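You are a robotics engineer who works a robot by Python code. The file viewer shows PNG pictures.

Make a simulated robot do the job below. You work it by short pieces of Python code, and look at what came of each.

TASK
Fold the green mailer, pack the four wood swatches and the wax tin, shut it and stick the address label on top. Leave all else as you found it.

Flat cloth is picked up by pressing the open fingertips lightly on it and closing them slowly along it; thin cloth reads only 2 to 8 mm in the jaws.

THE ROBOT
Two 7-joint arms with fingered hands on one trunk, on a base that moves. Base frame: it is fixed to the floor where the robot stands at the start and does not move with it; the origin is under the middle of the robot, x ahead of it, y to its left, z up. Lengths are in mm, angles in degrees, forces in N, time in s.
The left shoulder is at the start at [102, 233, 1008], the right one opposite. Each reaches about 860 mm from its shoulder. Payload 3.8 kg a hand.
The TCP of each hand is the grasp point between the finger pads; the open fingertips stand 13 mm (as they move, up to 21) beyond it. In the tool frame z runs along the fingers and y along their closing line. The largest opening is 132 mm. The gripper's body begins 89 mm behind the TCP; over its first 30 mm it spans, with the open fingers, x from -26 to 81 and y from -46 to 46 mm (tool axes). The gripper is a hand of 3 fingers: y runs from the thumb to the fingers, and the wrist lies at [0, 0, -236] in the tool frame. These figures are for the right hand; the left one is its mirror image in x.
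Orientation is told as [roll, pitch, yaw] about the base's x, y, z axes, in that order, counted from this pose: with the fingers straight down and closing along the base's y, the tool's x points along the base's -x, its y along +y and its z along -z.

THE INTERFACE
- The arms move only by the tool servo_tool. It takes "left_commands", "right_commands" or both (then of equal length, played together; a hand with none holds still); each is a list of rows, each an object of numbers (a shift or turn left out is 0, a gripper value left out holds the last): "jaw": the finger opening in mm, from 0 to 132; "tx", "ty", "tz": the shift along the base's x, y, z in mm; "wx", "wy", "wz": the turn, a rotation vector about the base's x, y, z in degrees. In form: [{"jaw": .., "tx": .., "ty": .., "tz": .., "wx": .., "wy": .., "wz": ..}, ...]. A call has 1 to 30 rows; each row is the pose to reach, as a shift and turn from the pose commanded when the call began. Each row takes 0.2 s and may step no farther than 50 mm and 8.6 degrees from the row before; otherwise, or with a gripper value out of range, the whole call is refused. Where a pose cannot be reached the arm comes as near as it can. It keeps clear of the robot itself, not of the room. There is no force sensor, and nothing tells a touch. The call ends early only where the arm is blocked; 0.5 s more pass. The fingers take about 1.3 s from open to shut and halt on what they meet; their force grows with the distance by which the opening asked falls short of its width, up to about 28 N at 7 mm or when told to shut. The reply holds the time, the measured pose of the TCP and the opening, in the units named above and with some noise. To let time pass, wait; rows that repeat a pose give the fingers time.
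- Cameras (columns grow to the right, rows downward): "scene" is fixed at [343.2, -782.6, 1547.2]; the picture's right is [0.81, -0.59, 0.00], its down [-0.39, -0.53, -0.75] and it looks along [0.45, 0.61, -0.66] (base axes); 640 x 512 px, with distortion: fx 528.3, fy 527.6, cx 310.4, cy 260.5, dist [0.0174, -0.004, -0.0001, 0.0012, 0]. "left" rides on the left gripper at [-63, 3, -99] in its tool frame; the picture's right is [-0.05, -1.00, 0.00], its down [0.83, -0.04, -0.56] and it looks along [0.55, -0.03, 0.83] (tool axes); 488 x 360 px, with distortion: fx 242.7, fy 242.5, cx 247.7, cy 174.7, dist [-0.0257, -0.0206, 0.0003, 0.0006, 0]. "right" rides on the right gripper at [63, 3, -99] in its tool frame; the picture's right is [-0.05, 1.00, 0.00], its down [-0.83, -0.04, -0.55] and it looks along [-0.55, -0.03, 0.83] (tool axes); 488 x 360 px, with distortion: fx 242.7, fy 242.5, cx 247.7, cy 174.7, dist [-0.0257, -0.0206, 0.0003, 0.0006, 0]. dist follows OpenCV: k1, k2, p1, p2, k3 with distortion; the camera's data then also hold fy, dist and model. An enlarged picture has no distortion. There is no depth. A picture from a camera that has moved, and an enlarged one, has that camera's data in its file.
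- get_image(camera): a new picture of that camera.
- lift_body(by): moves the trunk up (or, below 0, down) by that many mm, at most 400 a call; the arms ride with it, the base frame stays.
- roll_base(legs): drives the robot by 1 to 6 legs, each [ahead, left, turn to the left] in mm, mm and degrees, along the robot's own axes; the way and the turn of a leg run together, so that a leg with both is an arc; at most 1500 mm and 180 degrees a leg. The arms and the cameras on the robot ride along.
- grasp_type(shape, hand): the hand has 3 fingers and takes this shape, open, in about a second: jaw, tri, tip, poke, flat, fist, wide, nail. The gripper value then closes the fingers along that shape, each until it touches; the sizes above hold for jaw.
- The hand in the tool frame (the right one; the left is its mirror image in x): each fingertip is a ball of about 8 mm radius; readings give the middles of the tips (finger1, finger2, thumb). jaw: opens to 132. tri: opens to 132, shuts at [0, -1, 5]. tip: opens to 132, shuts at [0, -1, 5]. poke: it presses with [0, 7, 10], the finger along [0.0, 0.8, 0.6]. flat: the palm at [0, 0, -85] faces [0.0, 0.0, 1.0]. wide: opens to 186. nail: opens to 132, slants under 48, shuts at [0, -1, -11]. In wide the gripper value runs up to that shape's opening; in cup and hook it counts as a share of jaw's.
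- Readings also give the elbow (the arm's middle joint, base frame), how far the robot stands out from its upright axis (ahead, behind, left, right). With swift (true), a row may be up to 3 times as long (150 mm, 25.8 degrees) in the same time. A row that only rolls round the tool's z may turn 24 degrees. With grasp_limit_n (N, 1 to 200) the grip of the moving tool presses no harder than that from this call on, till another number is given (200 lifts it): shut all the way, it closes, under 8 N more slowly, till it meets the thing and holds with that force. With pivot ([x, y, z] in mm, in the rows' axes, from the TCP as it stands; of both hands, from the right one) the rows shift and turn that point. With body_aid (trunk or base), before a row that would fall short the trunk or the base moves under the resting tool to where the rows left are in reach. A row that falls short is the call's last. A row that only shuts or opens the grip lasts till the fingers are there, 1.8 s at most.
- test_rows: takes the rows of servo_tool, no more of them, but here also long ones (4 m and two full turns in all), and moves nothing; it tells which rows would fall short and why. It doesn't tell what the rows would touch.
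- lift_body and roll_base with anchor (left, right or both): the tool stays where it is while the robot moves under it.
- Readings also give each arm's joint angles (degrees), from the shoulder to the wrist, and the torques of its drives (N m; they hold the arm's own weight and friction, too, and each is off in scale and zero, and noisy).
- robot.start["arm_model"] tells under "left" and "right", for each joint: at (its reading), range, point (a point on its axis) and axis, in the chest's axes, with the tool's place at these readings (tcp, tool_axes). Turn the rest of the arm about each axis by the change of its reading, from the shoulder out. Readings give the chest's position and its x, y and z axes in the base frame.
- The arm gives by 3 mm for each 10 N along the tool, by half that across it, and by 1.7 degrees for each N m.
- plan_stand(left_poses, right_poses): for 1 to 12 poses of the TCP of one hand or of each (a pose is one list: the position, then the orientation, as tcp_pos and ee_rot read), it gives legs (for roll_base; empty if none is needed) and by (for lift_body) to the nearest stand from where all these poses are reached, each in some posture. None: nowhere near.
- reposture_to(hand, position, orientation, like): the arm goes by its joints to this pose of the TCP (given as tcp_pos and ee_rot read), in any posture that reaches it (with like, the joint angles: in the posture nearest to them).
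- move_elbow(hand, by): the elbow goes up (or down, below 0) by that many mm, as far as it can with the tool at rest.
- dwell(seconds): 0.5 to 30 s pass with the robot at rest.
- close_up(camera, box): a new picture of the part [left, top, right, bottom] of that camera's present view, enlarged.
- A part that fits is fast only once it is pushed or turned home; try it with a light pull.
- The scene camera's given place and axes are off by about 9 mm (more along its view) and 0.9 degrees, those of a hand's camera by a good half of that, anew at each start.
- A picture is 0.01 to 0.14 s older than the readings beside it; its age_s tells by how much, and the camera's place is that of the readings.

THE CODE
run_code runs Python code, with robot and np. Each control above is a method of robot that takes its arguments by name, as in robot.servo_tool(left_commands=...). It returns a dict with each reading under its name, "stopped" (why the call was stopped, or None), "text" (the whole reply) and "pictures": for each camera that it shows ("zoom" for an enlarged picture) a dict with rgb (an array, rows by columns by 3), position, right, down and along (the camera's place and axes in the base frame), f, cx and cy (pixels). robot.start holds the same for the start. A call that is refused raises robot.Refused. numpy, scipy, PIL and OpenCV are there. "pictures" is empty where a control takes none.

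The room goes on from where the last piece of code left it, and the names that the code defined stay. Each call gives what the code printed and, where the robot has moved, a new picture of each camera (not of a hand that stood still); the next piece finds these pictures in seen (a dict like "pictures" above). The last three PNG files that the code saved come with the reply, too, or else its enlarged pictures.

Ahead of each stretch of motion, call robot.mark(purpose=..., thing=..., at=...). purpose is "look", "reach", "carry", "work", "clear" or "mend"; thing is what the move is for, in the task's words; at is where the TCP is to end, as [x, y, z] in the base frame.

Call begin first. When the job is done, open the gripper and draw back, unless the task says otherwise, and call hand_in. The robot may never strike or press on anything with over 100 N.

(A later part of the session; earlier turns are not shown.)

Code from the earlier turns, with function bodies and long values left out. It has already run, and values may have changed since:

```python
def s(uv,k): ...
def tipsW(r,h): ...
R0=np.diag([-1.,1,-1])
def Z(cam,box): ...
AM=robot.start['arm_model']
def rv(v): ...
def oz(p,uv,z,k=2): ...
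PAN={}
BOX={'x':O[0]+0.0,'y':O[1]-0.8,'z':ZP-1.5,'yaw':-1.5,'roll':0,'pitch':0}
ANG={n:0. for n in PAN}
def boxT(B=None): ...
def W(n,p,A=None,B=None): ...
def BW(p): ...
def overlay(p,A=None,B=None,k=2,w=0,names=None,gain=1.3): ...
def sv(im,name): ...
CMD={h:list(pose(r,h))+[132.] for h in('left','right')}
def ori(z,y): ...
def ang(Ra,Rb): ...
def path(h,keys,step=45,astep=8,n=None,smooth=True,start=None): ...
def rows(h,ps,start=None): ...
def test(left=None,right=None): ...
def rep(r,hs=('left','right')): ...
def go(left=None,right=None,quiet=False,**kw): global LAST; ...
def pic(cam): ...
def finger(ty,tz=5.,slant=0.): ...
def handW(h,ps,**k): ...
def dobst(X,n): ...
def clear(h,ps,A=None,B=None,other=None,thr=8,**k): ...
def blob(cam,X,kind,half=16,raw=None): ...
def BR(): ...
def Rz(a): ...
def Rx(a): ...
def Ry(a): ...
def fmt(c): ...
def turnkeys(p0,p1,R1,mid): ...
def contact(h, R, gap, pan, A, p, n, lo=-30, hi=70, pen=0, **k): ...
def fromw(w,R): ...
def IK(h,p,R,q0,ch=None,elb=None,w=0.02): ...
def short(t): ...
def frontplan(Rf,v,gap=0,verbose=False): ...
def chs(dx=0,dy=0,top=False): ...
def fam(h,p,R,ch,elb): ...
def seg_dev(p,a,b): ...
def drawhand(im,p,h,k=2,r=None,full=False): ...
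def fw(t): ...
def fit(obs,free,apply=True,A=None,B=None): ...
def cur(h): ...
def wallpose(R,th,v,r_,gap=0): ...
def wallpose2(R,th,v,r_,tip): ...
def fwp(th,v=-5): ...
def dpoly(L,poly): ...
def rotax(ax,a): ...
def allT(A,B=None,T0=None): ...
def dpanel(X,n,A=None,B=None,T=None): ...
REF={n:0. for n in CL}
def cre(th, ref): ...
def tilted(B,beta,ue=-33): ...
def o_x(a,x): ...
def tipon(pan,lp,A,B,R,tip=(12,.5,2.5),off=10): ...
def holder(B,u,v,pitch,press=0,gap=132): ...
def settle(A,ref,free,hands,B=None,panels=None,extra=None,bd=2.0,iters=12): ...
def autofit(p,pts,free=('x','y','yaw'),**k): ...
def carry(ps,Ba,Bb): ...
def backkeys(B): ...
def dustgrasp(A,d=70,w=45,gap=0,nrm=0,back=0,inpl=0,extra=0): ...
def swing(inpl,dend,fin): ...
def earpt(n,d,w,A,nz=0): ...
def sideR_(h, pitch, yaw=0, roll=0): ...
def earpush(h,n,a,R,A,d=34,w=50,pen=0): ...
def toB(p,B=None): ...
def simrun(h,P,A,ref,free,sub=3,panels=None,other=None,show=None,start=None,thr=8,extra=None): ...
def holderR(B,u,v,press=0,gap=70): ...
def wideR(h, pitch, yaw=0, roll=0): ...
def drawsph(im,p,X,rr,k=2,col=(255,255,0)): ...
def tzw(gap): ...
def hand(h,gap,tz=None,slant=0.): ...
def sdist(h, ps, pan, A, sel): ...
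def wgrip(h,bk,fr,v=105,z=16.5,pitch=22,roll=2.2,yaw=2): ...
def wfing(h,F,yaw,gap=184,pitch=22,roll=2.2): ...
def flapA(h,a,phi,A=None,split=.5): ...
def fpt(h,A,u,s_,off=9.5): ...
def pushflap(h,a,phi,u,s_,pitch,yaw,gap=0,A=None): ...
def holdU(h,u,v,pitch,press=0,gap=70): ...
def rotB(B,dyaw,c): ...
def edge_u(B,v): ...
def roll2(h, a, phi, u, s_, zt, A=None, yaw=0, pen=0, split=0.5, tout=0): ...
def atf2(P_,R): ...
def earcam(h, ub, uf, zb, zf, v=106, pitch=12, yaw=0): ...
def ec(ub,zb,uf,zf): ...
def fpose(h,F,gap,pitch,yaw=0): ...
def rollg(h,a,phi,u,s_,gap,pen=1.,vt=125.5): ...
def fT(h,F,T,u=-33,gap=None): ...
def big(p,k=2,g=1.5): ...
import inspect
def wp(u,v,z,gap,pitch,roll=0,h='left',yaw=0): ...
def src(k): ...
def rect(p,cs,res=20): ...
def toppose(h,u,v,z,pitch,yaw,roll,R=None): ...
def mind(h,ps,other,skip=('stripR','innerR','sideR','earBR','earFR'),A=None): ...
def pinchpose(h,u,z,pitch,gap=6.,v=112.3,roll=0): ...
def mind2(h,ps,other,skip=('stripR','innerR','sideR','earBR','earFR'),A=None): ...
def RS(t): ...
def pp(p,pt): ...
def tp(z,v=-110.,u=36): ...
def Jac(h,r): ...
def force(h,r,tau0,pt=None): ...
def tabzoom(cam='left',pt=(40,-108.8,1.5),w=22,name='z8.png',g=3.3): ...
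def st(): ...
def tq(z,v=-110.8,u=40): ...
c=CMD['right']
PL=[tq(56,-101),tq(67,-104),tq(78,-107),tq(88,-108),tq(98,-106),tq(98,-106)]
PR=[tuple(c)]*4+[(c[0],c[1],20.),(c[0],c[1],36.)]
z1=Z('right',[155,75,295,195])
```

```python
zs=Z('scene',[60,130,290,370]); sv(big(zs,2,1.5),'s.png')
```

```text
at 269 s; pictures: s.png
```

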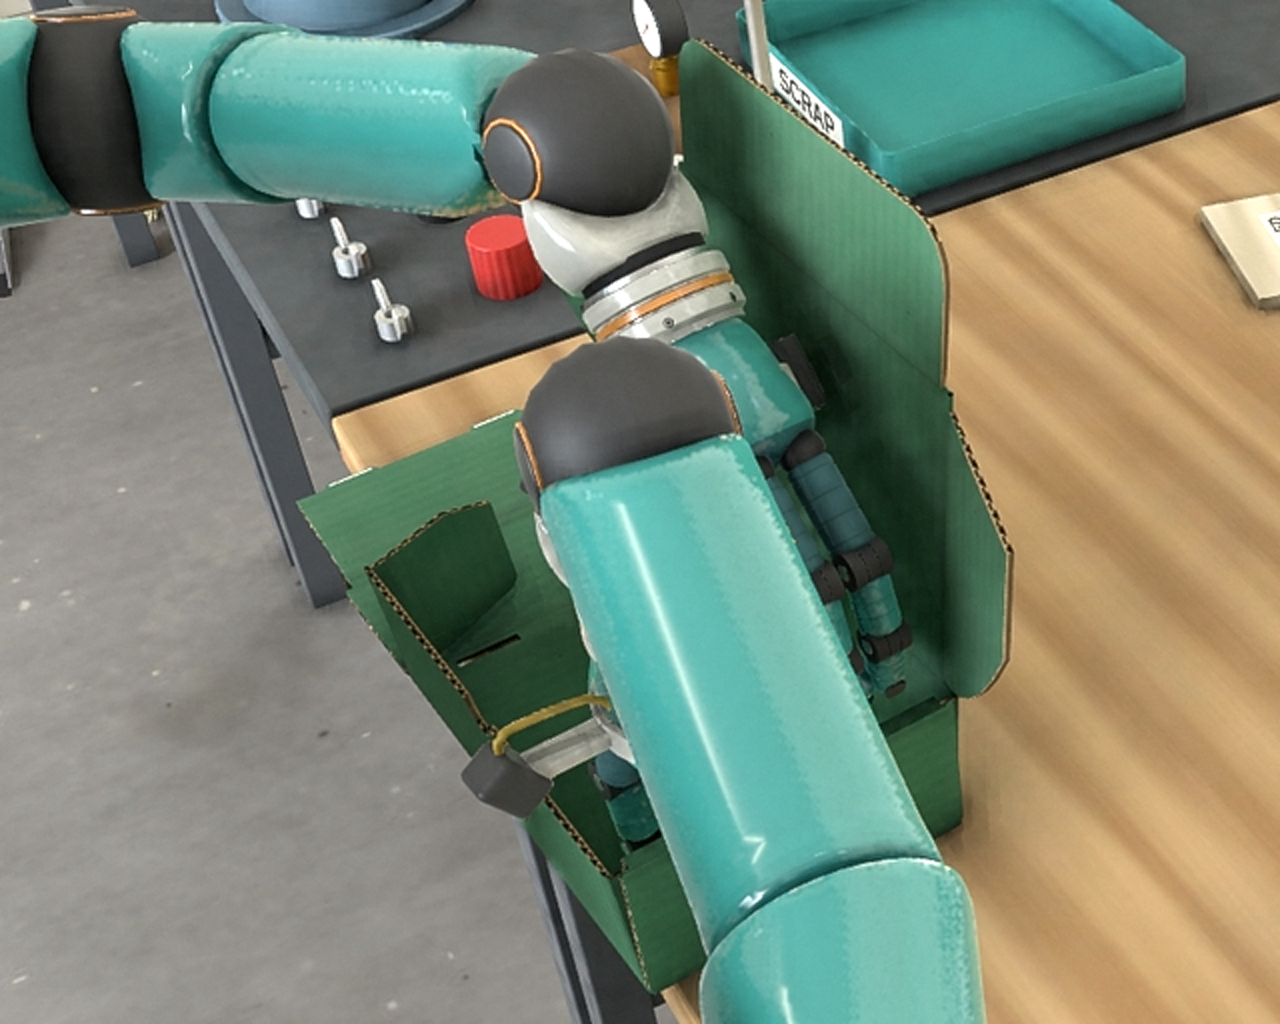

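```python
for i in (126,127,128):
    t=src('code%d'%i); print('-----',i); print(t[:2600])
pr=pic('right'); 
ANG.update(stripR=87,innerR=93)
obs=[('front',[-148,112.3,0],zs,s((369,569),2)),('innerL',[-69,266.3,0],zs,s((299,502),2)),('sideR',[76,-115.5,0],zs,s((961,823),2)),('sideR',[-76,-115.5,0],zs,s((649,990),2)),('lid',[293.5,-104.5,0],zs,s((949,394),2)),('front',[-148,-112.3,0],zs,s((614,874),2)),
('dustR',[264,-168,0],zs,s((1010,548),2)),('earFL',[-130,182,0],zs,s((491,505),2)),('sideL',[-76,188.5,0],zs,s((348,596),2)),('base',(-39.5,108.8,1.5),zs,s((490,650),2)),
('sideR',[-76,-188.5,0],z1,s((438,404),2)),('stripR',[-72,-188.5,0],z1,s((483,525),2)),('stripR',[-72,-195,0],z1,s((662,526),2)),('front',[-148,-112.3,0],z1,s((565,271),2))]
fit(obs,['x','y','yaw','front','back','earFL','dustR']); RB=boxT()[0]
print([round(float(edge_u(BOX,v)),1) for v in(-115,50,115,190,250)], ANG)
```

```text
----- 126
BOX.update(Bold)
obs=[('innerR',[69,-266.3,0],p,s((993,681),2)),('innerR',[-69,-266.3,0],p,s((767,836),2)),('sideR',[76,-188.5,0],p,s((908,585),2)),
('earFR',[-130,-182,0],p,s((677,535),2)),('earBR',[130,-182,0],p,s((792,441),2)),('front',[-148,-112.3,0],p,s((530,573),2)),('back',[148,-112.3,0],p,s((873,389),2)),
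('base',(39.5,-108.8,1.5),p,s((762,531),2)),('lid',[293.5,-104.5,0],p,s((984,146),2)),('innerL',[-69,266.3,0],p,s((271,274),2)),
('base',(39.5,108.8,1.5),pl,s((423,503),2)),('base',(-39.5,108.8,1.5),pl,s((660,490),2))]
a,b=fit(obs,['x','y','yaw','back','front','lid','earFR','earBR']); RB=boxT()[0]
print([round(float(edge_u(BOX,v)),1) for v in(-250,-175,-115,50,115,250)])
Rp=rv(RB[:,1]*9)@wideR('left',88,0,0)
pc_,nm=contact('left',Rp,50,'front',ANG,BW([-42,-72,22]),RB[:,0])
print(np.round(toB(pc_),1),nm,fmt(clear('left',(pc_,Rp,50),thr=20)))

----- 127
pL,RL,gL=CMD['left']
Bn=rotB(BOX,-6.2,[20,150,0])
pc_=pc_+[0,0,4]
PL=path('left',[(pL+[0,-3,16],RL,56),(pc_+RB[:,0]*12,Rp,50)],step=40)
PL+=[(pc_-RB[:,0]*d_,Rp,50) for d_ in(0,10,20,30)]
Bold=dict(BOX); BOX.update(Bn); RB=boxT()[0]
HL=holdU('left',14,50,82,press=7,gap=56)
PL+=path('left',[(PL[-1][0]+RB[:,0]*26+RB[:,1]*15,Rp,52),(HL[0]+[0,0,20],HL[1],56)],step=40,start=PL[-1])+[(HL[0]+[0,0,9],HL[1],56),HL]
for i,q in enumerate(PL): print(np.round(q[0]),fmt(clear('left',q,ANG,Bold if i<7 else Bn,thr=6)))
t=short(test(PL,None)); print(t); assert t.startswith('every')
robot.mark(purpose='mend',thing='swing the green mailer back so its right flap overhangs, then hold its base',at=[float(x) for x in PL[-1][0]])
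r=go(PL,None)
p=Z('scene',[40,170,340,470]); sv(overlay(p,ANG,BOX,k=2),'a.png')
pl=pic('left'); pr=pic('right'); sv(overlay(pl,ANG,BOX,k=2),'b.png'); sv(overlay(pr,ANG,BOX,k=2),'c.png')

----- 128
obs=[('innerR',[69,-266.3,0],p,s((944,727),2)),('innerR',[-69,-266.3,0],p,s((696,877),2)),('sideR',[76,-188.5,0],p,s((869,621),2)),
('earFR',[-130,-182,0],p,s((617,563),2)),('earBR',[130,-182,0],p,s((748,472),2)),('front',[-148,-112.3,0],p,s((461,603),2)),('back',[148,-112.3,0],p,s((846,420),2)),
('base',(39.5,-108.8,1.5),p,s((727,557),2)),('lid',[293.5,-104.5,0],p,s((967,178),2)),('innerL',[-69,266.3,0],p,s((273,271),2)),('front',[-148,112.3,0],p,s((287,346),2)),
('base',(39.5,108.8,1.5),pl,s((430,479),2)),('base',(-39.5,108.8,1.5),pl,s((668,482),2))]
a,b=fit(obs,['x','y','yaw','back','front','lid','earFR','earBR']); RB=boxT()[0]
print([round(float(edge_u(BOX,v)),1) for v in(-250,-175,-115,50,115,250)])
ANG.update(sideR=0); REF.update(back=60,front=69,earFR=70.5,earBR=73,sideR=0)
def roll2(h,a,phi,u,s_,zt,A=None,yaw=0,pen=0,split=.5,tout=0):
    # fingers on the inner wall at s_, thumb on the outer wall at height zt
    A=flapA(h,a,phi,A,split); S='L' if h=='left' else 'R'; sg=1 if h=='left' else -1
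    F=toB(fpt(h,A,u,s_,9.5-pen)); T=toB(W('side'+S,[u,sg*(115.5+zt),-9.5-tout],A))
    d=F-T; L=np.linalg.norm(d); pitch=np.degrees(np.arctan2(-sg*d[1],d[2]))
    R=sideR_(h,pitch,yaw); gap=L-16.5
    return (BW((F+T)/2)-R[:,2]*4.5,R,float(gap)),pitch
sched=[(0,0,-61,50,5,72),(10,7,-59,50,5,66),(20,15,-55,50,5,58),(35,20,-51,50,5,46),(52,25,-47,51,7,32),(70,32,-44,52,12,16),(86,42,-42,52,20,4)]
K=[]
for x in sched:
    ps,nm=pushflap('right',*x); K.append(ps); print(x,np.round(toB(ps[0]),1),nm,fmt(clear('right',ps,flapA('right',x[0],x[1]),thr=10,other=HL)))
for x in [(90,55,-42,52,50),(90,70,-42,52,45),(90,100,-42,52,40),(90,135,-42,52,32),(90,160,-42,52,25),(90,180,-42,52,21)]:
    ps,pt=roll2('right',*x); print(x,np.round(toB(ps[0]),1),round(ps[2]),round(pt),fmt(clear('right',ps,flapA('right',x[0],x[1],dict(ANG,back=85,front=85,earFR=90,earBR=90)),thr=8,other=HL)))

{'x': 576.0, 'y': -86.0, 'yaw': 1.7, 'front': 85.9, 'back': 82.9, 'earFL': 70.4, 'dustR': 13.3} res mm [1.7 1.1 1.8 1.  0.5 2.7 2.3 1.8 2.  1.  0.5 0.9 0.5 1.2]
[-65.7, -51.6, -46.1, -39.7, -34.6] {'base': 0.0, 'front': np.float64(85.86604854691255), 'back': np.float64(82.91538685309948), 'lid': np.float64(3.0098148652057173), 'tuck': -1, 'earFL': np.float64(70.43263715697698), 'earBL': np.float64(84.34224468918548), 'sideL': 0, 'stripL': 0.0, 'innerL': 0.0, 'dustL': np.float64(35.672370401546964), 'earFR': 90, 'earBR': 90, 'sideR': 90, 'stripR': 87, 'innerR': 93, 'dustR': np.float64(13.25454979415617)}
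at 269 s; pictures: none, as the robot has not moved
```

```python
print(AM['right']['range']); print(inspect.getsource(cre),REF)
def holdT(u,v,tilt,press=0,gap=56,lean=0):
    R=rv(RB[:,1]*tilt)@rv(RB[:,0]*lean)@RB@R0
    tips=np.array([[12.2,gap/2+8,4.9],[-12.2,gap/2+8,4.9],[0,-gap/2-8.5,4.2]])
    for it in range(4):
        hh=tips@R[2]; R=rv(RB[:,0]*np.degrees((hh[2]-hh[:2].min())/(gap+16)))@R
    hh=tips@R[2]
    return (BW([u,v,1.5+8-hh.min()-press]),R,float(gap))
for u,v,t in [(0,-40,0),(10,-40,15),(20,-40,24),(10,-40,30)]:
    H=holdT(u,v,t); print(u,v,t,toB(H[0]),toB(H[0]-H[1][:,2]*236),fmt(clear('right',H,thr=6)),short(test(None,[H]))[:400])
```

```text
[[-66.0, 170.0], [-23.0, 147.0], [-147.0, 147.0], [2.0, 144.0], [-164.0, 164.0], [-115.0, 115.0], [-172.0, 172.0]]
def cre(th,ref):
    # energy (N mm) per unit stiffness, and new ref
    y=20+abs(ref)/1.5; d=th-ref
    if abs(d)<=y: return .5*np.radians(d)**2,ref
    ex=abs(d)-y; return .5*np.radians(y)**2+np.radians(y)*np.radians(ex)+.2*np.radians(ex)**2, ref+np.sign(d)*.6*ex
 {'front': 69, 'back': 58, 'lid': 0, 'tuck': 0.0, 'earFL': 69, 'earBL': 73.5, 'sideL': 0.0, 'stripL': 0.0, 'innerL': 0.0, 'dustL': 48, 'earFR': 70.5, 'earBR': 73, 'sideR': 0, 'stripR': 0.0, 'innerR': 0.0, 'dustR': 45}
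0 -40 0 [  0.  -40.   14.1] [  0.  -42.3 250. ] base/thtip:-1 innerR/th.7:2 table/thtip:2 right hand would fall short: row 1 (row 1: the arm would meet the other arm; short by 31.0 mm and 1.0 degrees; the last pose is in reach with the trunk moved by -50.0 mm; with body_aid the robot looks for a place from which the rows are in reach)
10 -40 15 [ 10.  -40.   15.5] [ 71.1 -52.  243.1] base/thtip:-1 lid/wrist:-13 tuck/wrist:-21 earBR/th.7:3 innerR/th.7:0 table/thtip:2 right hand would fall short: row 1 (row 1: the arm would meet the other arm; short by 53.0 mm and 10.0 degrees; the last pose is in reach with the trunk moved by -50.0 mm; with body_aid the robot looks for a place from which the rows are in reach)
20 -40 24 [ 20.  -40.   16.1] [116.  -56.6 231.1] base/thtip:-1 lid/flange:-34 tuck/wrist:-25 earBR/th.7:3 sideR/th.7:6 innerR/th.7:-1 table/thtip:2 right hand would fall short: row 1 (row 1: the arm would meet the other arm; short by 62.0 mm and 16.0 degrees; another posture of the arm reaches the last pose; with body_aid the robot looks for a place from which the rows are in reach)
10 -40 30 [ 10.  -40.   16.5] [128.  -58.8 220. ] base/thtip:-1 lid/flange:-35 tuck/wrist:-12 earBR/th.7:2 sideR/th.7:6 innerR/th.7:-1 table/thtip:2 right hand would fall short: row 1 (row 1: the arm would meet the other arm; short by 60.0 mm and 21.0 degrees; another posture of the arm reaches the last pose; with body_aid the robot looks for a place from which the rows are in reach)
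at 269 s; pictures: scene
```

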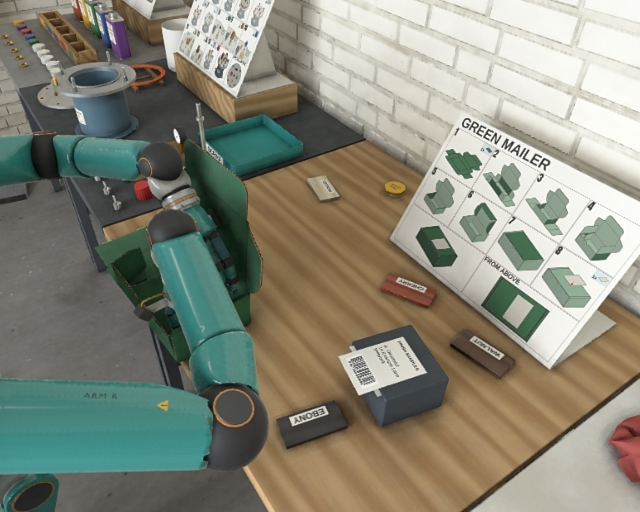

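```python
Re=sideR_('left',42,8,0)
keysL=[(BW([30,-70,112]),sideR_('left',45,5),0),(BW([-5,30,130]),sideR_('left',43,8),0),(BW([-24,125,125]),Re,0),(BW([-28,165,85]),Re,0),(BW([-28,166,50]),Re,0)]
PL=path('left',keysL,step=45)
for k in PL: print(np.round(toB(k[0])),mind2('left',k,cur('right'),skip=())[:2])
for u,v,t in [(0,-25,0),(10,-25,15),(25,-25,20),(20,-25,26),(10,-25,30)]:
    H=holdT(u,v,t); c=CMD['right']; up=(c[0]+[0,0,75],c[1],40); H0=holdT(u,v,0)
    PR=[tuple(c)]*3+[up]*3+[(H0[0]+[0,0,80],H0[1],56)]*3+[H0]*2+[H]
    PLx=PL+[PL[-1]]*(len(PR)-len(PL)); PR=PR+[PR[-1]]*(len(PLx)-len(PR))
    print(u,v,t,fmt(clear('right',H,thr=6)),short(test(PLx,PR))[:400])
```

```text
[ 28. -65. 113.] [(23.2, 'O:body/f1.1'), (26.5, 'lid/backbox')]
[ 14. -26. 123.] [(36.9, 'O:body/f1tip'), (42.5, 'lid/backbox')]
[  0.  12. 129.] [(42.8, 'dustL/backbox'), (58.6, 'lid/backbox')]
[-11.  53. 130.] [(36.3, 'dustL/backbox'), (64.6, 'earFL/th.7')]
[-19.  95. 128.] [(44.8, 'dustL/backbox'), (56.5, 'earFL/f1tip')]
[-25. 133. 123.] [(41.6, 'earFL/f1tip'), (55.6, 'dustL/f2.4')]
[-28. 164.  91.] [(27.6, 'earFL/f1tip'), (48.8, 'earBL/f2tip')]
[-28. 166.  50.] [(20.1, 'earFL/f2tip'), (38.0, 'sideL/thtip')]
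0 -25 0 base/thtip:-1 table/thtip:2 every row is in reach
10 -25 15 base/thtip:-1 lid/wrist:-13 tuck/wrist:-21 table/thtip:2 every row is in reach
25 -25 20 base/thtip:-1 lid/wrist:-42 tuck/wrist:-35 table/thtip:2 every row is in reach
20 -25 26 base/thtip:-1 lid/flange:-35 tuck/wrist:-19 table/thtip:2 every row is in reach
10 -25 30 base/thtip:-1 lid/flange:-35 tuck/wrist:-12 table/thtip:2 every row is in reach
at 269 s; pictures: scene
```

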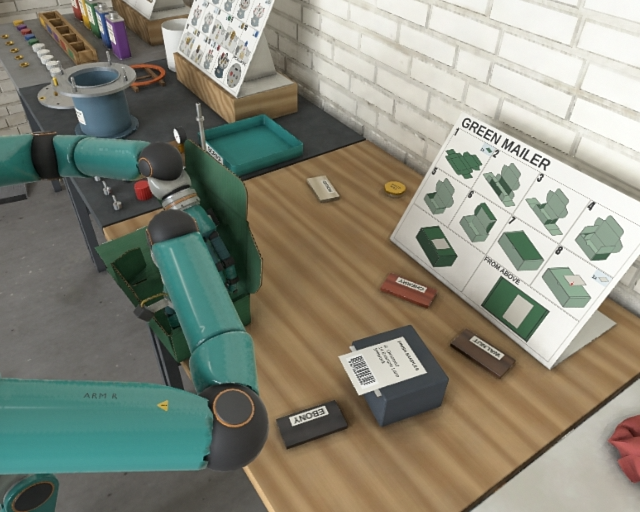

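```python
c=CMD['right']
H1=holdT(-15,-25,11); H2=holdT(-15,-25,12,press=11); H3=holdT(-11,-25,32,press=12)
keysR=[(BW([-36,-113,100]),c[1],40),(BW([-26,-70,112]),holdT(0,0,4)[1],50),(H1[0]+[0,0,50],holdT(0,0,8)[1],56),(H1[0]+[0,0,6],H1[1],56)]
PR=[tuple(c)]*2+path('right',keysR,step=40)
PR+=[(H1[0]+[0,0,-3],H1[1],56),H2]+path('right',[H3],start=H2,astep=6)
PLx=PL+[PL[-1]]*(len(PR)-len(PL))
for a,b in zip(PR,PLx): print(np.round(toB(a[0])),mind2('right',a,b,skip=())[:3])
print(short(test(PLx,PR)))
```

```text
[ -36. -113.   25.] [(10.3, 'base/f1tip'), (10.3, 'innerR/f1.1'), (12.5, 'sideR/th.3')]
[ -36. -113.   25.] [(10.3, 'base/f1tip'), (10.3, 'innerR/f1.1'), (12.5, 'sideR/th.3')]
[ -36. -113.   74.] [(11.5, 'innerR/f1.1'), (13.0, 'stripR/f1.1'), (13.7, 'sideR/th.1')]
[ -36. -113.  101.] [(23.2, 'innerR/f1tip'), (23.3, 'stripR/f1tip'), (24.6, 'sideR/thtip')]
[-27. -75. 112.] [(22.9, 'stripR/thtip'), (24.3, 'innerR/thtip'), (25.4, 'sideR/thtip')]
[-19. -41.  95.] [(27.6, 'innerR/thtip'), (28.5, 'stripR/thtip'), (33.7, 'earFR/thtip')]
[-15. -25.  60.] [(28.5, 'innerR/th.6'), (28.9, 'stripR/th.6'), (34.0, 'sideR/th.7')]
[-15. -25.  21.] [(4.7, 'base/thtip'), (15.6, 'innerR/th.7'), (18.5, 'stripR/th.7')]
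[-15. -25.  12.] [(-4.3, 'base/thtip'), (15.6, 'innerR/th.7'), (18.9, 'earFR/th.7')]
[-15. -25.   4.] [(-8.4, 'base/f2tip'), (15.5, 'innerR/th.7'), (15.6, 'tuck/wrist')]
[-14. -25.   4.] [(-8.1, 'base/f2tip'), (-5.7, 'tuck/wrist'), (-4.9, 'lid/wrist')]
[-13. -25.   4.] [(-26.7, 'tuck/wrist'), (-26.4, 'lid/wrist'), (-7.8, 'base/f2tip')]
[-12. -25.   4.] [(-44.0, 'lid/wrist'), (-40.1, 'tuck/wrist'), (-7.6, 'base/f2tip')]
[-11. -25.   5.] [(-36.9, 'lid/wrist'), (-20.6, 'tuck/wrist'), (-7.7, 'base/th.1')]
every row is in reach
at 269 s; pictures: scene
```

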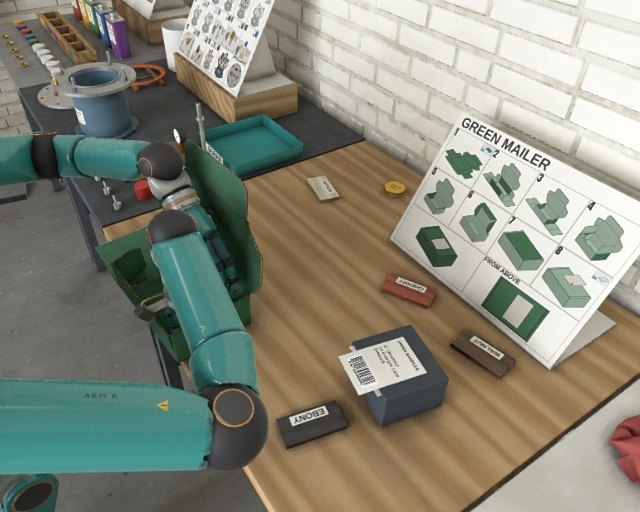

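```python
PR.insert(7,(H1[0]+[0,0,20],H1[1],56)); PLx=PL+[PL[-1]]*(len(PR)-len(PL))
robot.mark(purpose='reach',thing='green mailer: hold its base and reach for the front left ear',at=list(map(float,H3[0])))
r=go(PLx,PR); st()
zs=Z('scene',[60,130,290,370]); sv(overlay(zs,dict(ANG,lid=-24)),'s.png'); pl=pic('left'); sv(overlay(pl,dict(ANG,lid=-24)),'l.png')
```

```text
NOTE ["left joints allow a turn about the tool's z of: [130.0, -230.0]", "right joints allow a turn about the tool's z of: [210.0, -130.0]"]
left tcp [540.6  80.7 851.4] err [-2.4  1.6  0.5] aerr [0.2 0.1 0.2] gap 0.2 tips [[-11.2, -0.1, 4.1], [12.8, -0.5, 3.7], [-0.6, -0.2, 0.2]] 
    q [42.3, 80.0, -26.2, 120.2, 109.1, -49.9, -46.3] tau [8.28, 8.71, 6.96, 1.14, 0.37, 0.38, -0.04] elbow [287.5, 446.2, 1031.1]
right tcp [ 566.8 -111.6  821. ] err [ 1.1 -0.3 15.5] aerr [-1.  -0.2 -0.1] gap 55.2 tips [[11.9, 36.6, 5.0], [-12.5, 36.4, 5.0], [-0.7, -37.2, 3.7]] 
    q [95.5, 29.4, -63.1, 67.0, 102.7, -105.2, -33.2] tau [3.56, 0.46, -2.3, 0.2, -1.85, 2.82, -0.56] elbow [502.4, -351.5, 1029.7]
t 273.3 stopped None chest [142.4, -89.9, 1101.2]
L [array([-41. , 163.2,  47.7]), array([-17.3, 167.1,  47.6]), array([-30.9, 167.6,  50.2])] [  7.  -16.5  -1.1] [-2.4  1.6  0.5]
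R [array([-22.6,  11.1,  25. ]), array([-1.9, 11.8, 12.2]), array([-11.4, -62.1,  13.7])] [ 1.5 -6.6 27.6] [ 1.1 -0.3 15.5]
at 275 s; pictures: scene, right, left, s.png, l.png
```

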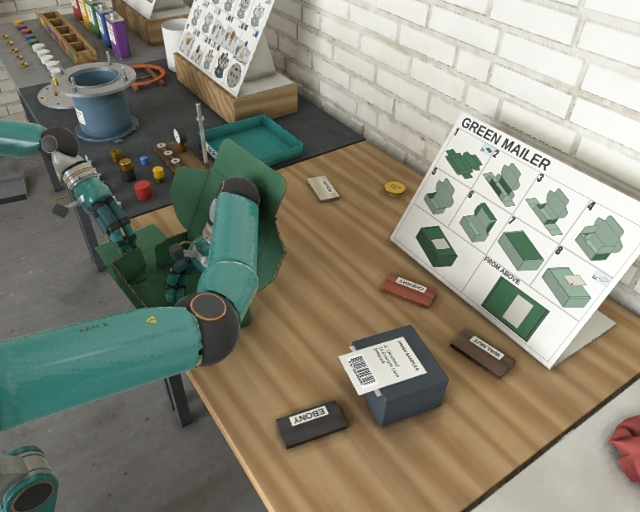

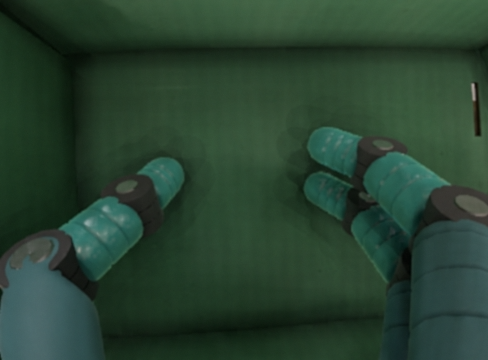

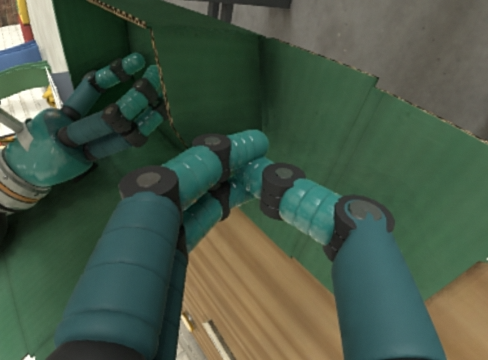

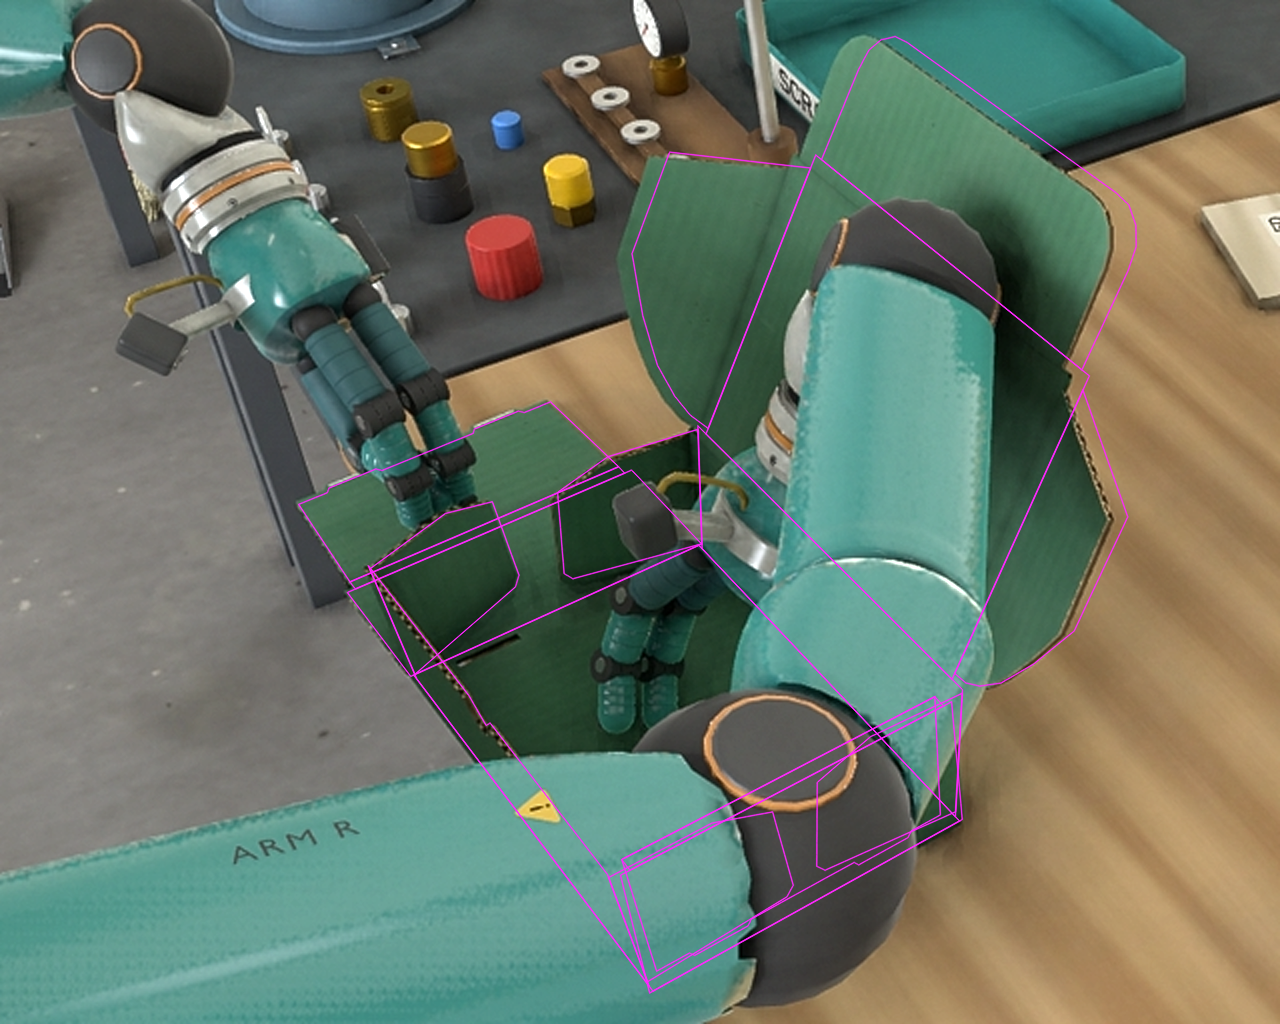

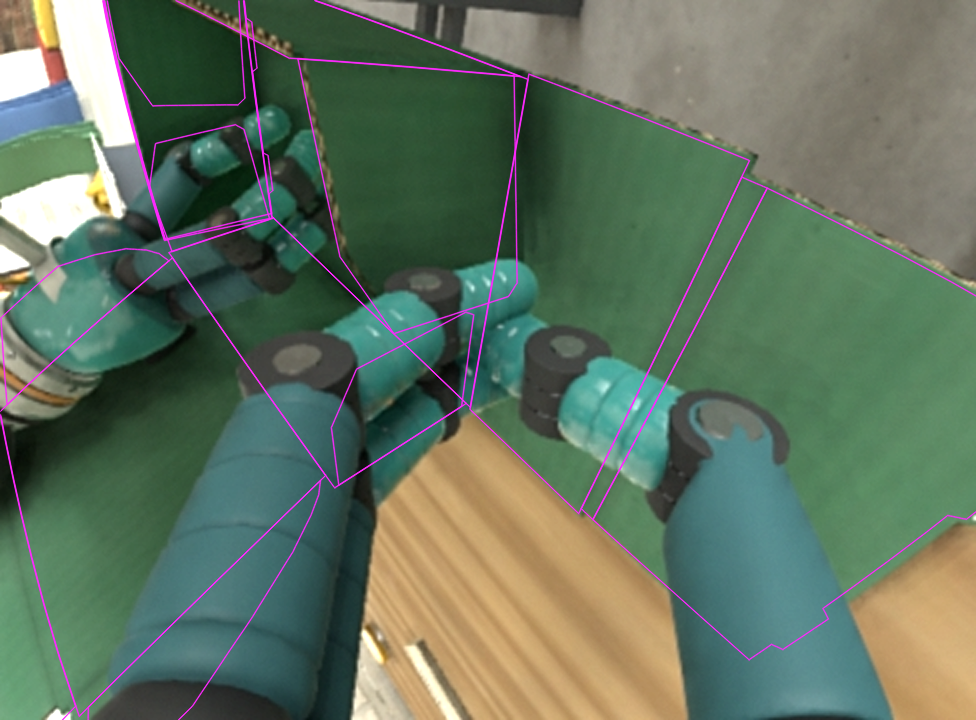

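```python
ANG.update(lid=-20)
zs2=Z('scene',[130,215,230,300]); sv(big(zs2,2,1.7),'s2.png')
obs=[('front',[-148,112.3,0],zs,s((369,569),2)),('innerL',[-69,266.3,0],zs,s((299,502),2)),('innerL',[69,266.3,0],zs,s((548,402),2)),('lid',[293.5,-104.5,0],zs,s((1068,370),2)),('lid',[293.5,104.5,0],zs,s((796,156),2)),
('dustR',[264,-168,0],zs,s((1110,518),2)),('dustL',[264,168,0],zs,s((649,158),2)),('dustL',[212,168,0],zs,s((618,258),2)),('earFL',[-130,182,0],zs,s((491,505),2)),('earBL',[130,182,0],zs,s((553,496),2)),('back',[148,112.3,0],zs,s((697,431),2)),('sideL',[-76,188.5,0],zs,s((348,596),2)),('base',(-39.5,108.8,1.5),zs,s((490,650),2)),
('sideL',[-76,188.5,0],pl,s((755,155),2)),('sideL',[-76,115.5,0],pl,s((529,73),2)),('sideL',[76,188.5,0],pl,s((583,516),2)),('front',[-148,112.3,0],pl,s((297,55),2)),('earFL',[-143,157,0],pl,s((345,256),2)),('innerL',[54,266.3,0],pl,s((779,645),2))]
fit(obs[:-1],['x','y','yaw','front','back','lid','earFL','earBL','dustL','dustR']); RB=boxT()[0]
print(np.round(toB(W('dustL',PAN['dustL'][1]))).tolist())
print(np.round(toB(W('earBL',PAN['earBL'][1]))).tolist()); print(np.round(toB(W('earFL',PAN['earFL'][1]))).tolist())
```

```text
{'x': 575.9, 'y': -86.1, 'yaw': 1.9, 'front': 86.2, 'back': 84.1, 'lid': -21.7, 'earFL': 70.0, 'earBL': 84.1, 'dustL': 36.7, 'dustR': 13.4} res mm [1.5 1.8 0.4 1.9 1.6 0.3 1.2 0.3 1.5 0.6 2.6 1.8 0.9 1.4 0.4 2.3 2.  1.1]
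[[83.0, 104.0, 76.0], [79.0, 113.0, 80.0], [76.0, 121.0, 88.0], [73.0, 131.0, 100.0], [74.0, 143.0, 121.0], [78.0, 155.0, 147.0], [102.0, 155.0, 194.0], [146.0, 104.0, 196.0]]
[[75.0, 112.0, 3.0], [10.0, 119.0, 10.0], [6.0, 119.0, 15.0], [11.0, 119.0, 62.0], [37.0, 117.0, 73.0], [82.0, 112.0, 71.0]]
[[-75.0, 112.0, 3.0], [-13.0, 135.0, 7.0], [-10.0, 136.0, 12.0], [-13.0, 136.0, 60.0], [-37.0, 128.0, 71.0], [-79.0, 112.0, 71.0]]
at 277 s; pictures: s2.png
```

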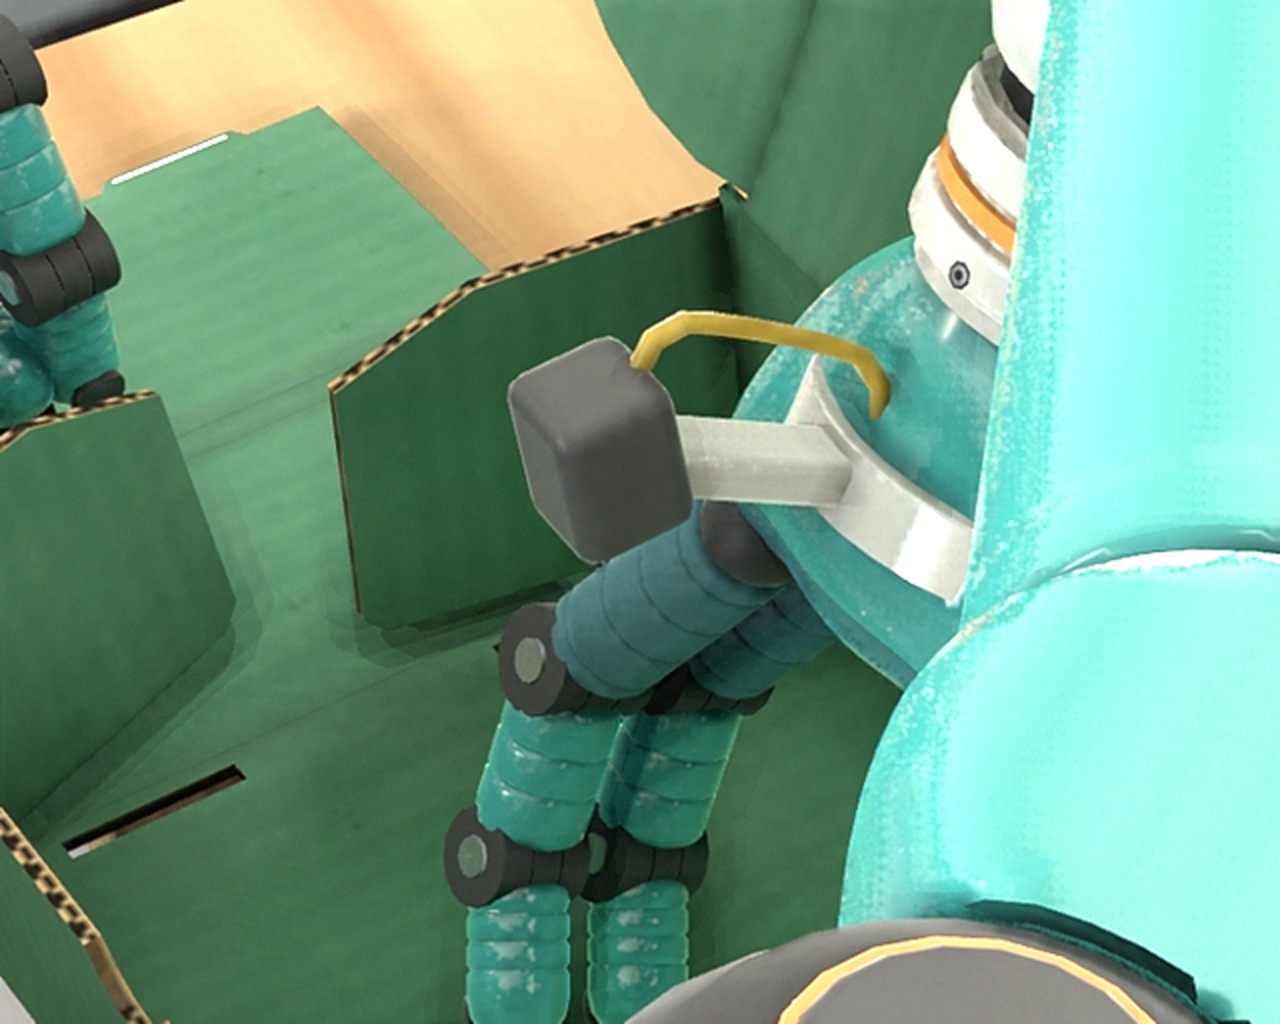

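```python
Re=sideR_('left',42,8,0); Re2=sideR_('left',42,-4,0)
keys=[(BW([-29,135,45]),Re,0),(BW([-28,100,42]),sideR_('left',42,5),0),(BW([-31,80,42]),sideR_('left',42,0),0),(BW([-39,66,42]),Re2,0)]
PE=path('left',keys,step=18)
A1,ref1=simrun('left',PE,ANG,dict(REF,earFL=70,earBL=84),['earFL','earBL'],other=cur('right'),thr=8)
print(ref1['earFL'],short(test(PE)))
# flap lifting poses
sched=[(0,0,-58,50,5,72),(10,7,-57,50,5,66),(20,15,-54,50,5,58),(35,20,-50,50,5,46),(52,25,-46,51,7,32),(70,32,-42,52,12,16),(86,42,-38,50,20,2),(91,55,-35,47,35,-3),(91,68,-34,46,46,0)]
K=[]
for x in sched:
    ps,nm=pushflap('left',*x); K.append(ps); print(x,np.round(toB(ps[0]),1),np.round(ps[0]),nm,fmt(clear('left',ps,flapA('left',x[0],x[1],dict(ANG,earFL=90,earBL=90)),thr=10,other=cur('right'))))
```

```text
0 [-28. 149.  47.] 0 {'earFL': 70, 'earBL': 84} earFL/f2tip:3
1 [-29. 132.  45.] 0 {'earFL': 81, 'earBL': 84} earFL/f2tip:-0
2 [-28. 115.  43.] 0 {'earFL': 106, 'earBL': 84} earFL/f1tip:-0
3 [-28.  98.  42.] 0 {'earFL': 128, 'earBL': 84} earFL/f1tip:-1
4 [-31.  81.  42.] 0 {'earFL': 146, 'earBL': 84} earFL/f1tip:-1
5 [-39.  66.  42.] 0 {'earFL': 161, 'earBL': 84} earFL/f1tip:-1
84.81415208847767 every row is in reach
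(0, 0, -58, 50, 5, 72) [-60.8 245.9 -12.2] [507. 158. 789.] f2.2 innerL/f2.2:-0
(10, 7, -57, 50, 5, 66) [-59.7 246.8  15.7] [508. 159. 817.] f1.1 innerL/f1.1:-0
(20, 15, -54, 50, 5, 58) [-56.5 241.6  43.8] [511. 153. 845.] f1tip innerL/f1tip:-0
(35, 20, -50, 50, 5, 46) [-52.1 224.6  77.9] [516. 137. 879.] f1tip innerL/f1tip:-0
(52, 25, -46, 51, 7, 32) [-47.6 192.3 110. ] [522. 105. 911.] f1tip innerL/f1tip:-0
(70, 32, -42, 52, 12, 16) [-42.8 145.2 129.2] [528.  58. 930.] f1tip innerL/f1tip:-0
(86, 42, -38, 50, 20, 2) [-38.1  98.2 125.3] [535.  11. 926.] f1tip innerL/f1tip:-0
(91, 55, -35, 47, 35, -3) [-34.9  79.9 114.6] [538.  -7. 915.] thtip innerL/thtip:-0
(91, 68, -34, 46, 46, 0) [-34.   73.  105.8] [539. -14. 907.] thtip innerL/thtip:-0
at 279 s; pictures: scene
```

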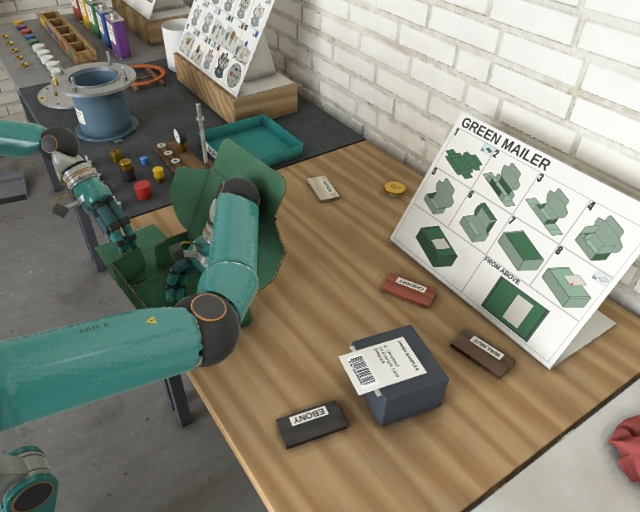

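```python
sched=[(0,0,-57,50,-10,72),(10,7,-56,50,-6,66),(20,15,-54,50,0,58),(35,20,-51,50,5,46),(52,25,-48,51,7,32),(70,32,-44,52,12,16),(86,42,-39,50,20,2),(91,55,-35,47,35,-3),(91,68,-34,46,46,0)]
K=[pushflap('left',*x) for x in sched]; print([k[1] for k in K]); K=[k[0] for k in K]
back=[(BW([-29,84,43]),sideR_('left',42,0),0),(BW([-29,125,48]),sideR_('left',38,12),0),(BW([-60,190,55]),sideR_('left',20,38),0),(BW([-102,228,25]),sideR_('left',3,60),0),(K[0][0]+RB@[-36,8,-9],K[0][1],0),(K[0][0]+[0,0,-7],K[0][1],0)]
PB=path('left',back,start=PE[-1],step=35)
Ax=dict(ANG,earFL=85)
for k in PB: print(np.round(toB(k[0])),fmt(clear('left',k,Ax,thr=12)))
H4=holdT(-10.5,-25,35,press=11)
PL=PE+PB; PR=path('right',[H4],n=2); PR+=[PR[-1]]*(len(PL)-2)
print(short(test(PL,PR)))
```

```text
['f1tip', 'f1tip', 'f1tip', 'f1tip', 'f1tip', 'f1tip', 'f1tip', 'thtip', 'thtip']
[-29.  95.  44.] earFL/th.4:-9
[-29. 121.  47.] earFL/f1tip:-8
[-31. 141.  50.] earFL/f1tip:9
[-38. 158.  52.] 
[-48. 174.  54.] 
[-58. 188.  55.] 
[-70. 200.  53.] 
[-86. 210.  45.] 
[-99. 221.  34.] 
[-102.  232.   20.] 
[-100.  247.   -6.] 
[-95. 254. -20.] 
[-60. 246. -18.] innerL/f1tip:7
every row is in reach
at 281 s; pictures: scene
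```

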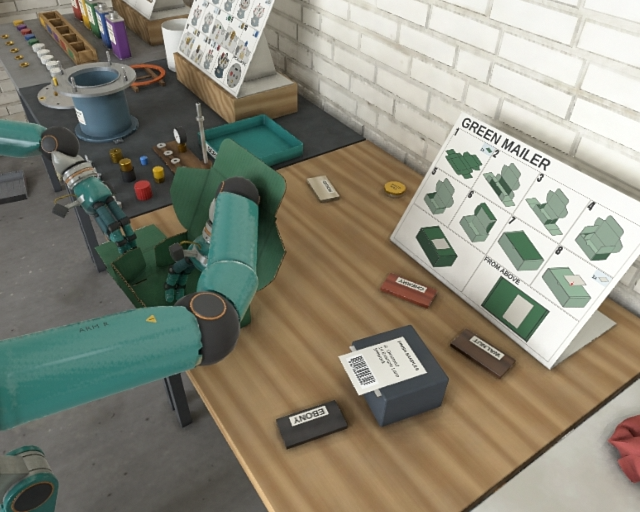

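```python
n1=len(PE)+4
robot.mark(purpose='work',thing='green mailer: fold the front left ear well in',at=list(map(float,PE[-1][0])))
r=go(PL[:n1],PR[:n1],quiet=True); st()
zs=Z('scene',[100,180,260,320]); sv(overlay(zs,dict(ANG,earFL=85,lid=-25)),'s.png'); pl=pic('left'); sv(overlay(pl,dict(ANG,earFL=85,lid=-25)),'l.png')
```

```text
NOTE ["left joints allow a turn about the tool's z of: [140.0, -260.0]", "right joints allow a turn about the tool's z of: [210.0, -130.0]"]
L [array([-47.3, 149.1,  50.2]), array([-25.5, 159.2,  50.6]), array([-39. , 156.5,  52.3])] [ 18.1 -26.9  -6.6] [-0.  -1.4  0.3]
R [array([-22.2,  10.8,  25.6]), array([-3.2, 12.8, 12.7]), array([-10.9, -62.1,  13.2])] [ 0.7 -8.2 25.2] [ 1.  -0.3 14.1]
at 285 s; pictures: scene, right, left, s.png, l.png
```

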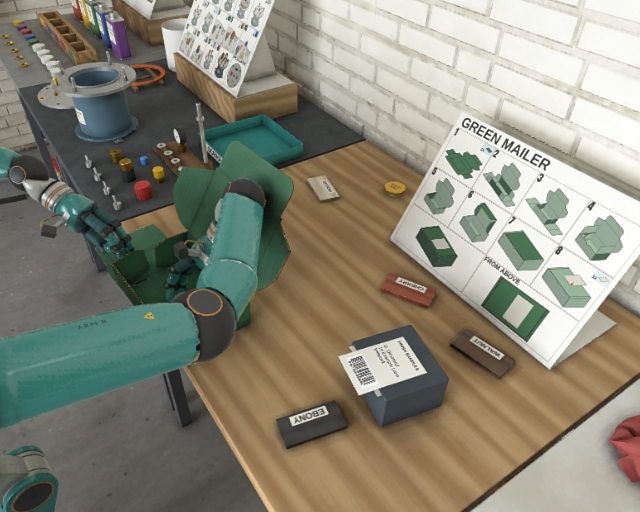

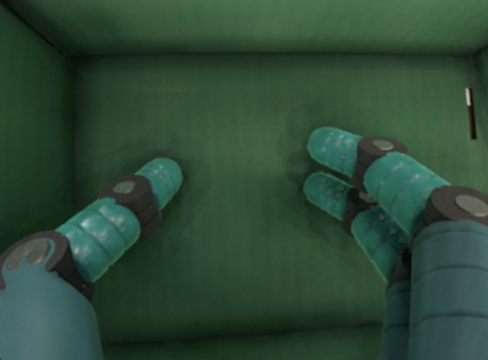

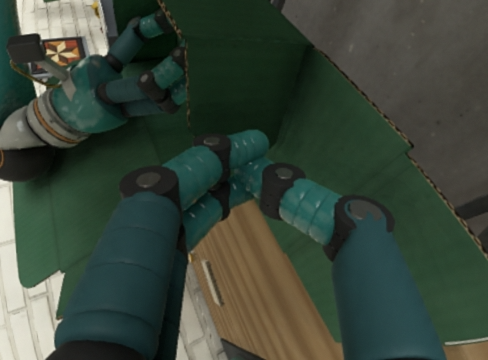

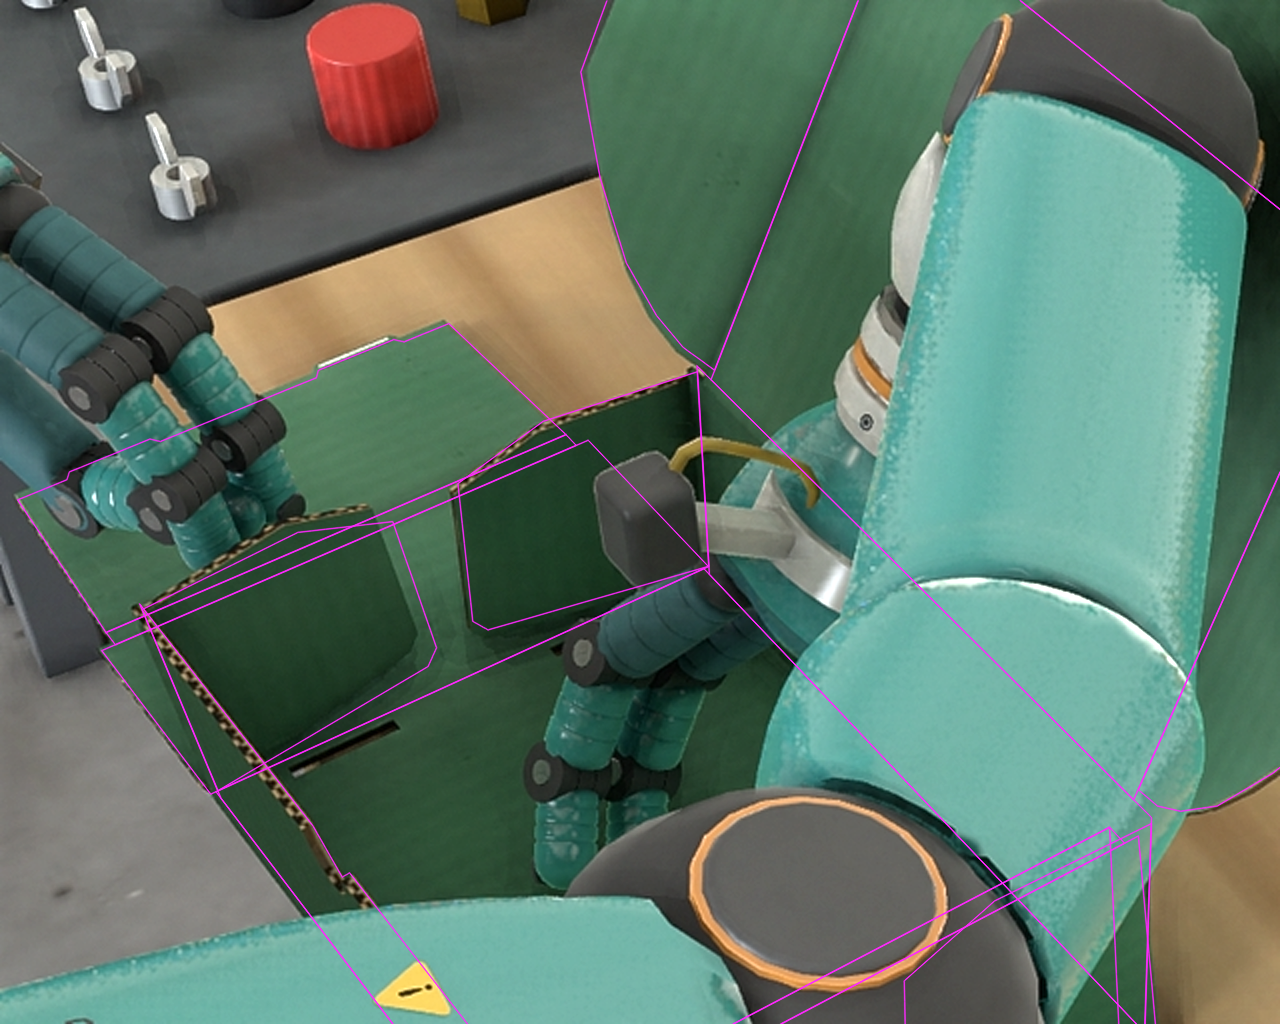

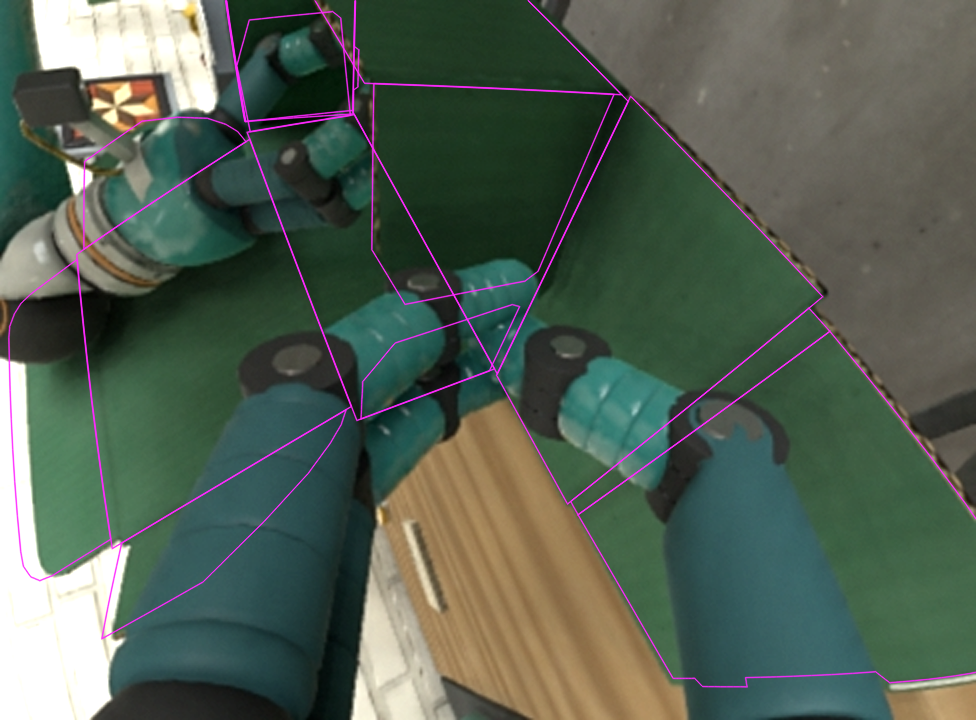

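```python
ANG.update(earFL=79,lid=-24.5,front=85.5)
rest=PL[n1:]
robot.mark(purpose='reach',thing='green mailer: left side flap',at=list(map(float,rest[-1][0])))
r=go(rest,None,quiet=True)
print([np.round(toB(t),1) for t in tipsW(r,'left')])
PU=path('left',K[:5],step=20)
print(len(PU),short(test(PU)))
zs=Z('scene',[60,160,260,330]); sv(overlay(zs),'s.png')
```

```text
NOTE ["left joints allow a turn about the tool's z of: [230.0, -210.0]"]
[array([-59.2, 233.3, -18.3]), array([-52.1, 256.2, -18.7]), array([-59.6, 244.6, -19.1])]
8 every row is in reach
at 287 s; pictures: scene, left, s.png
```

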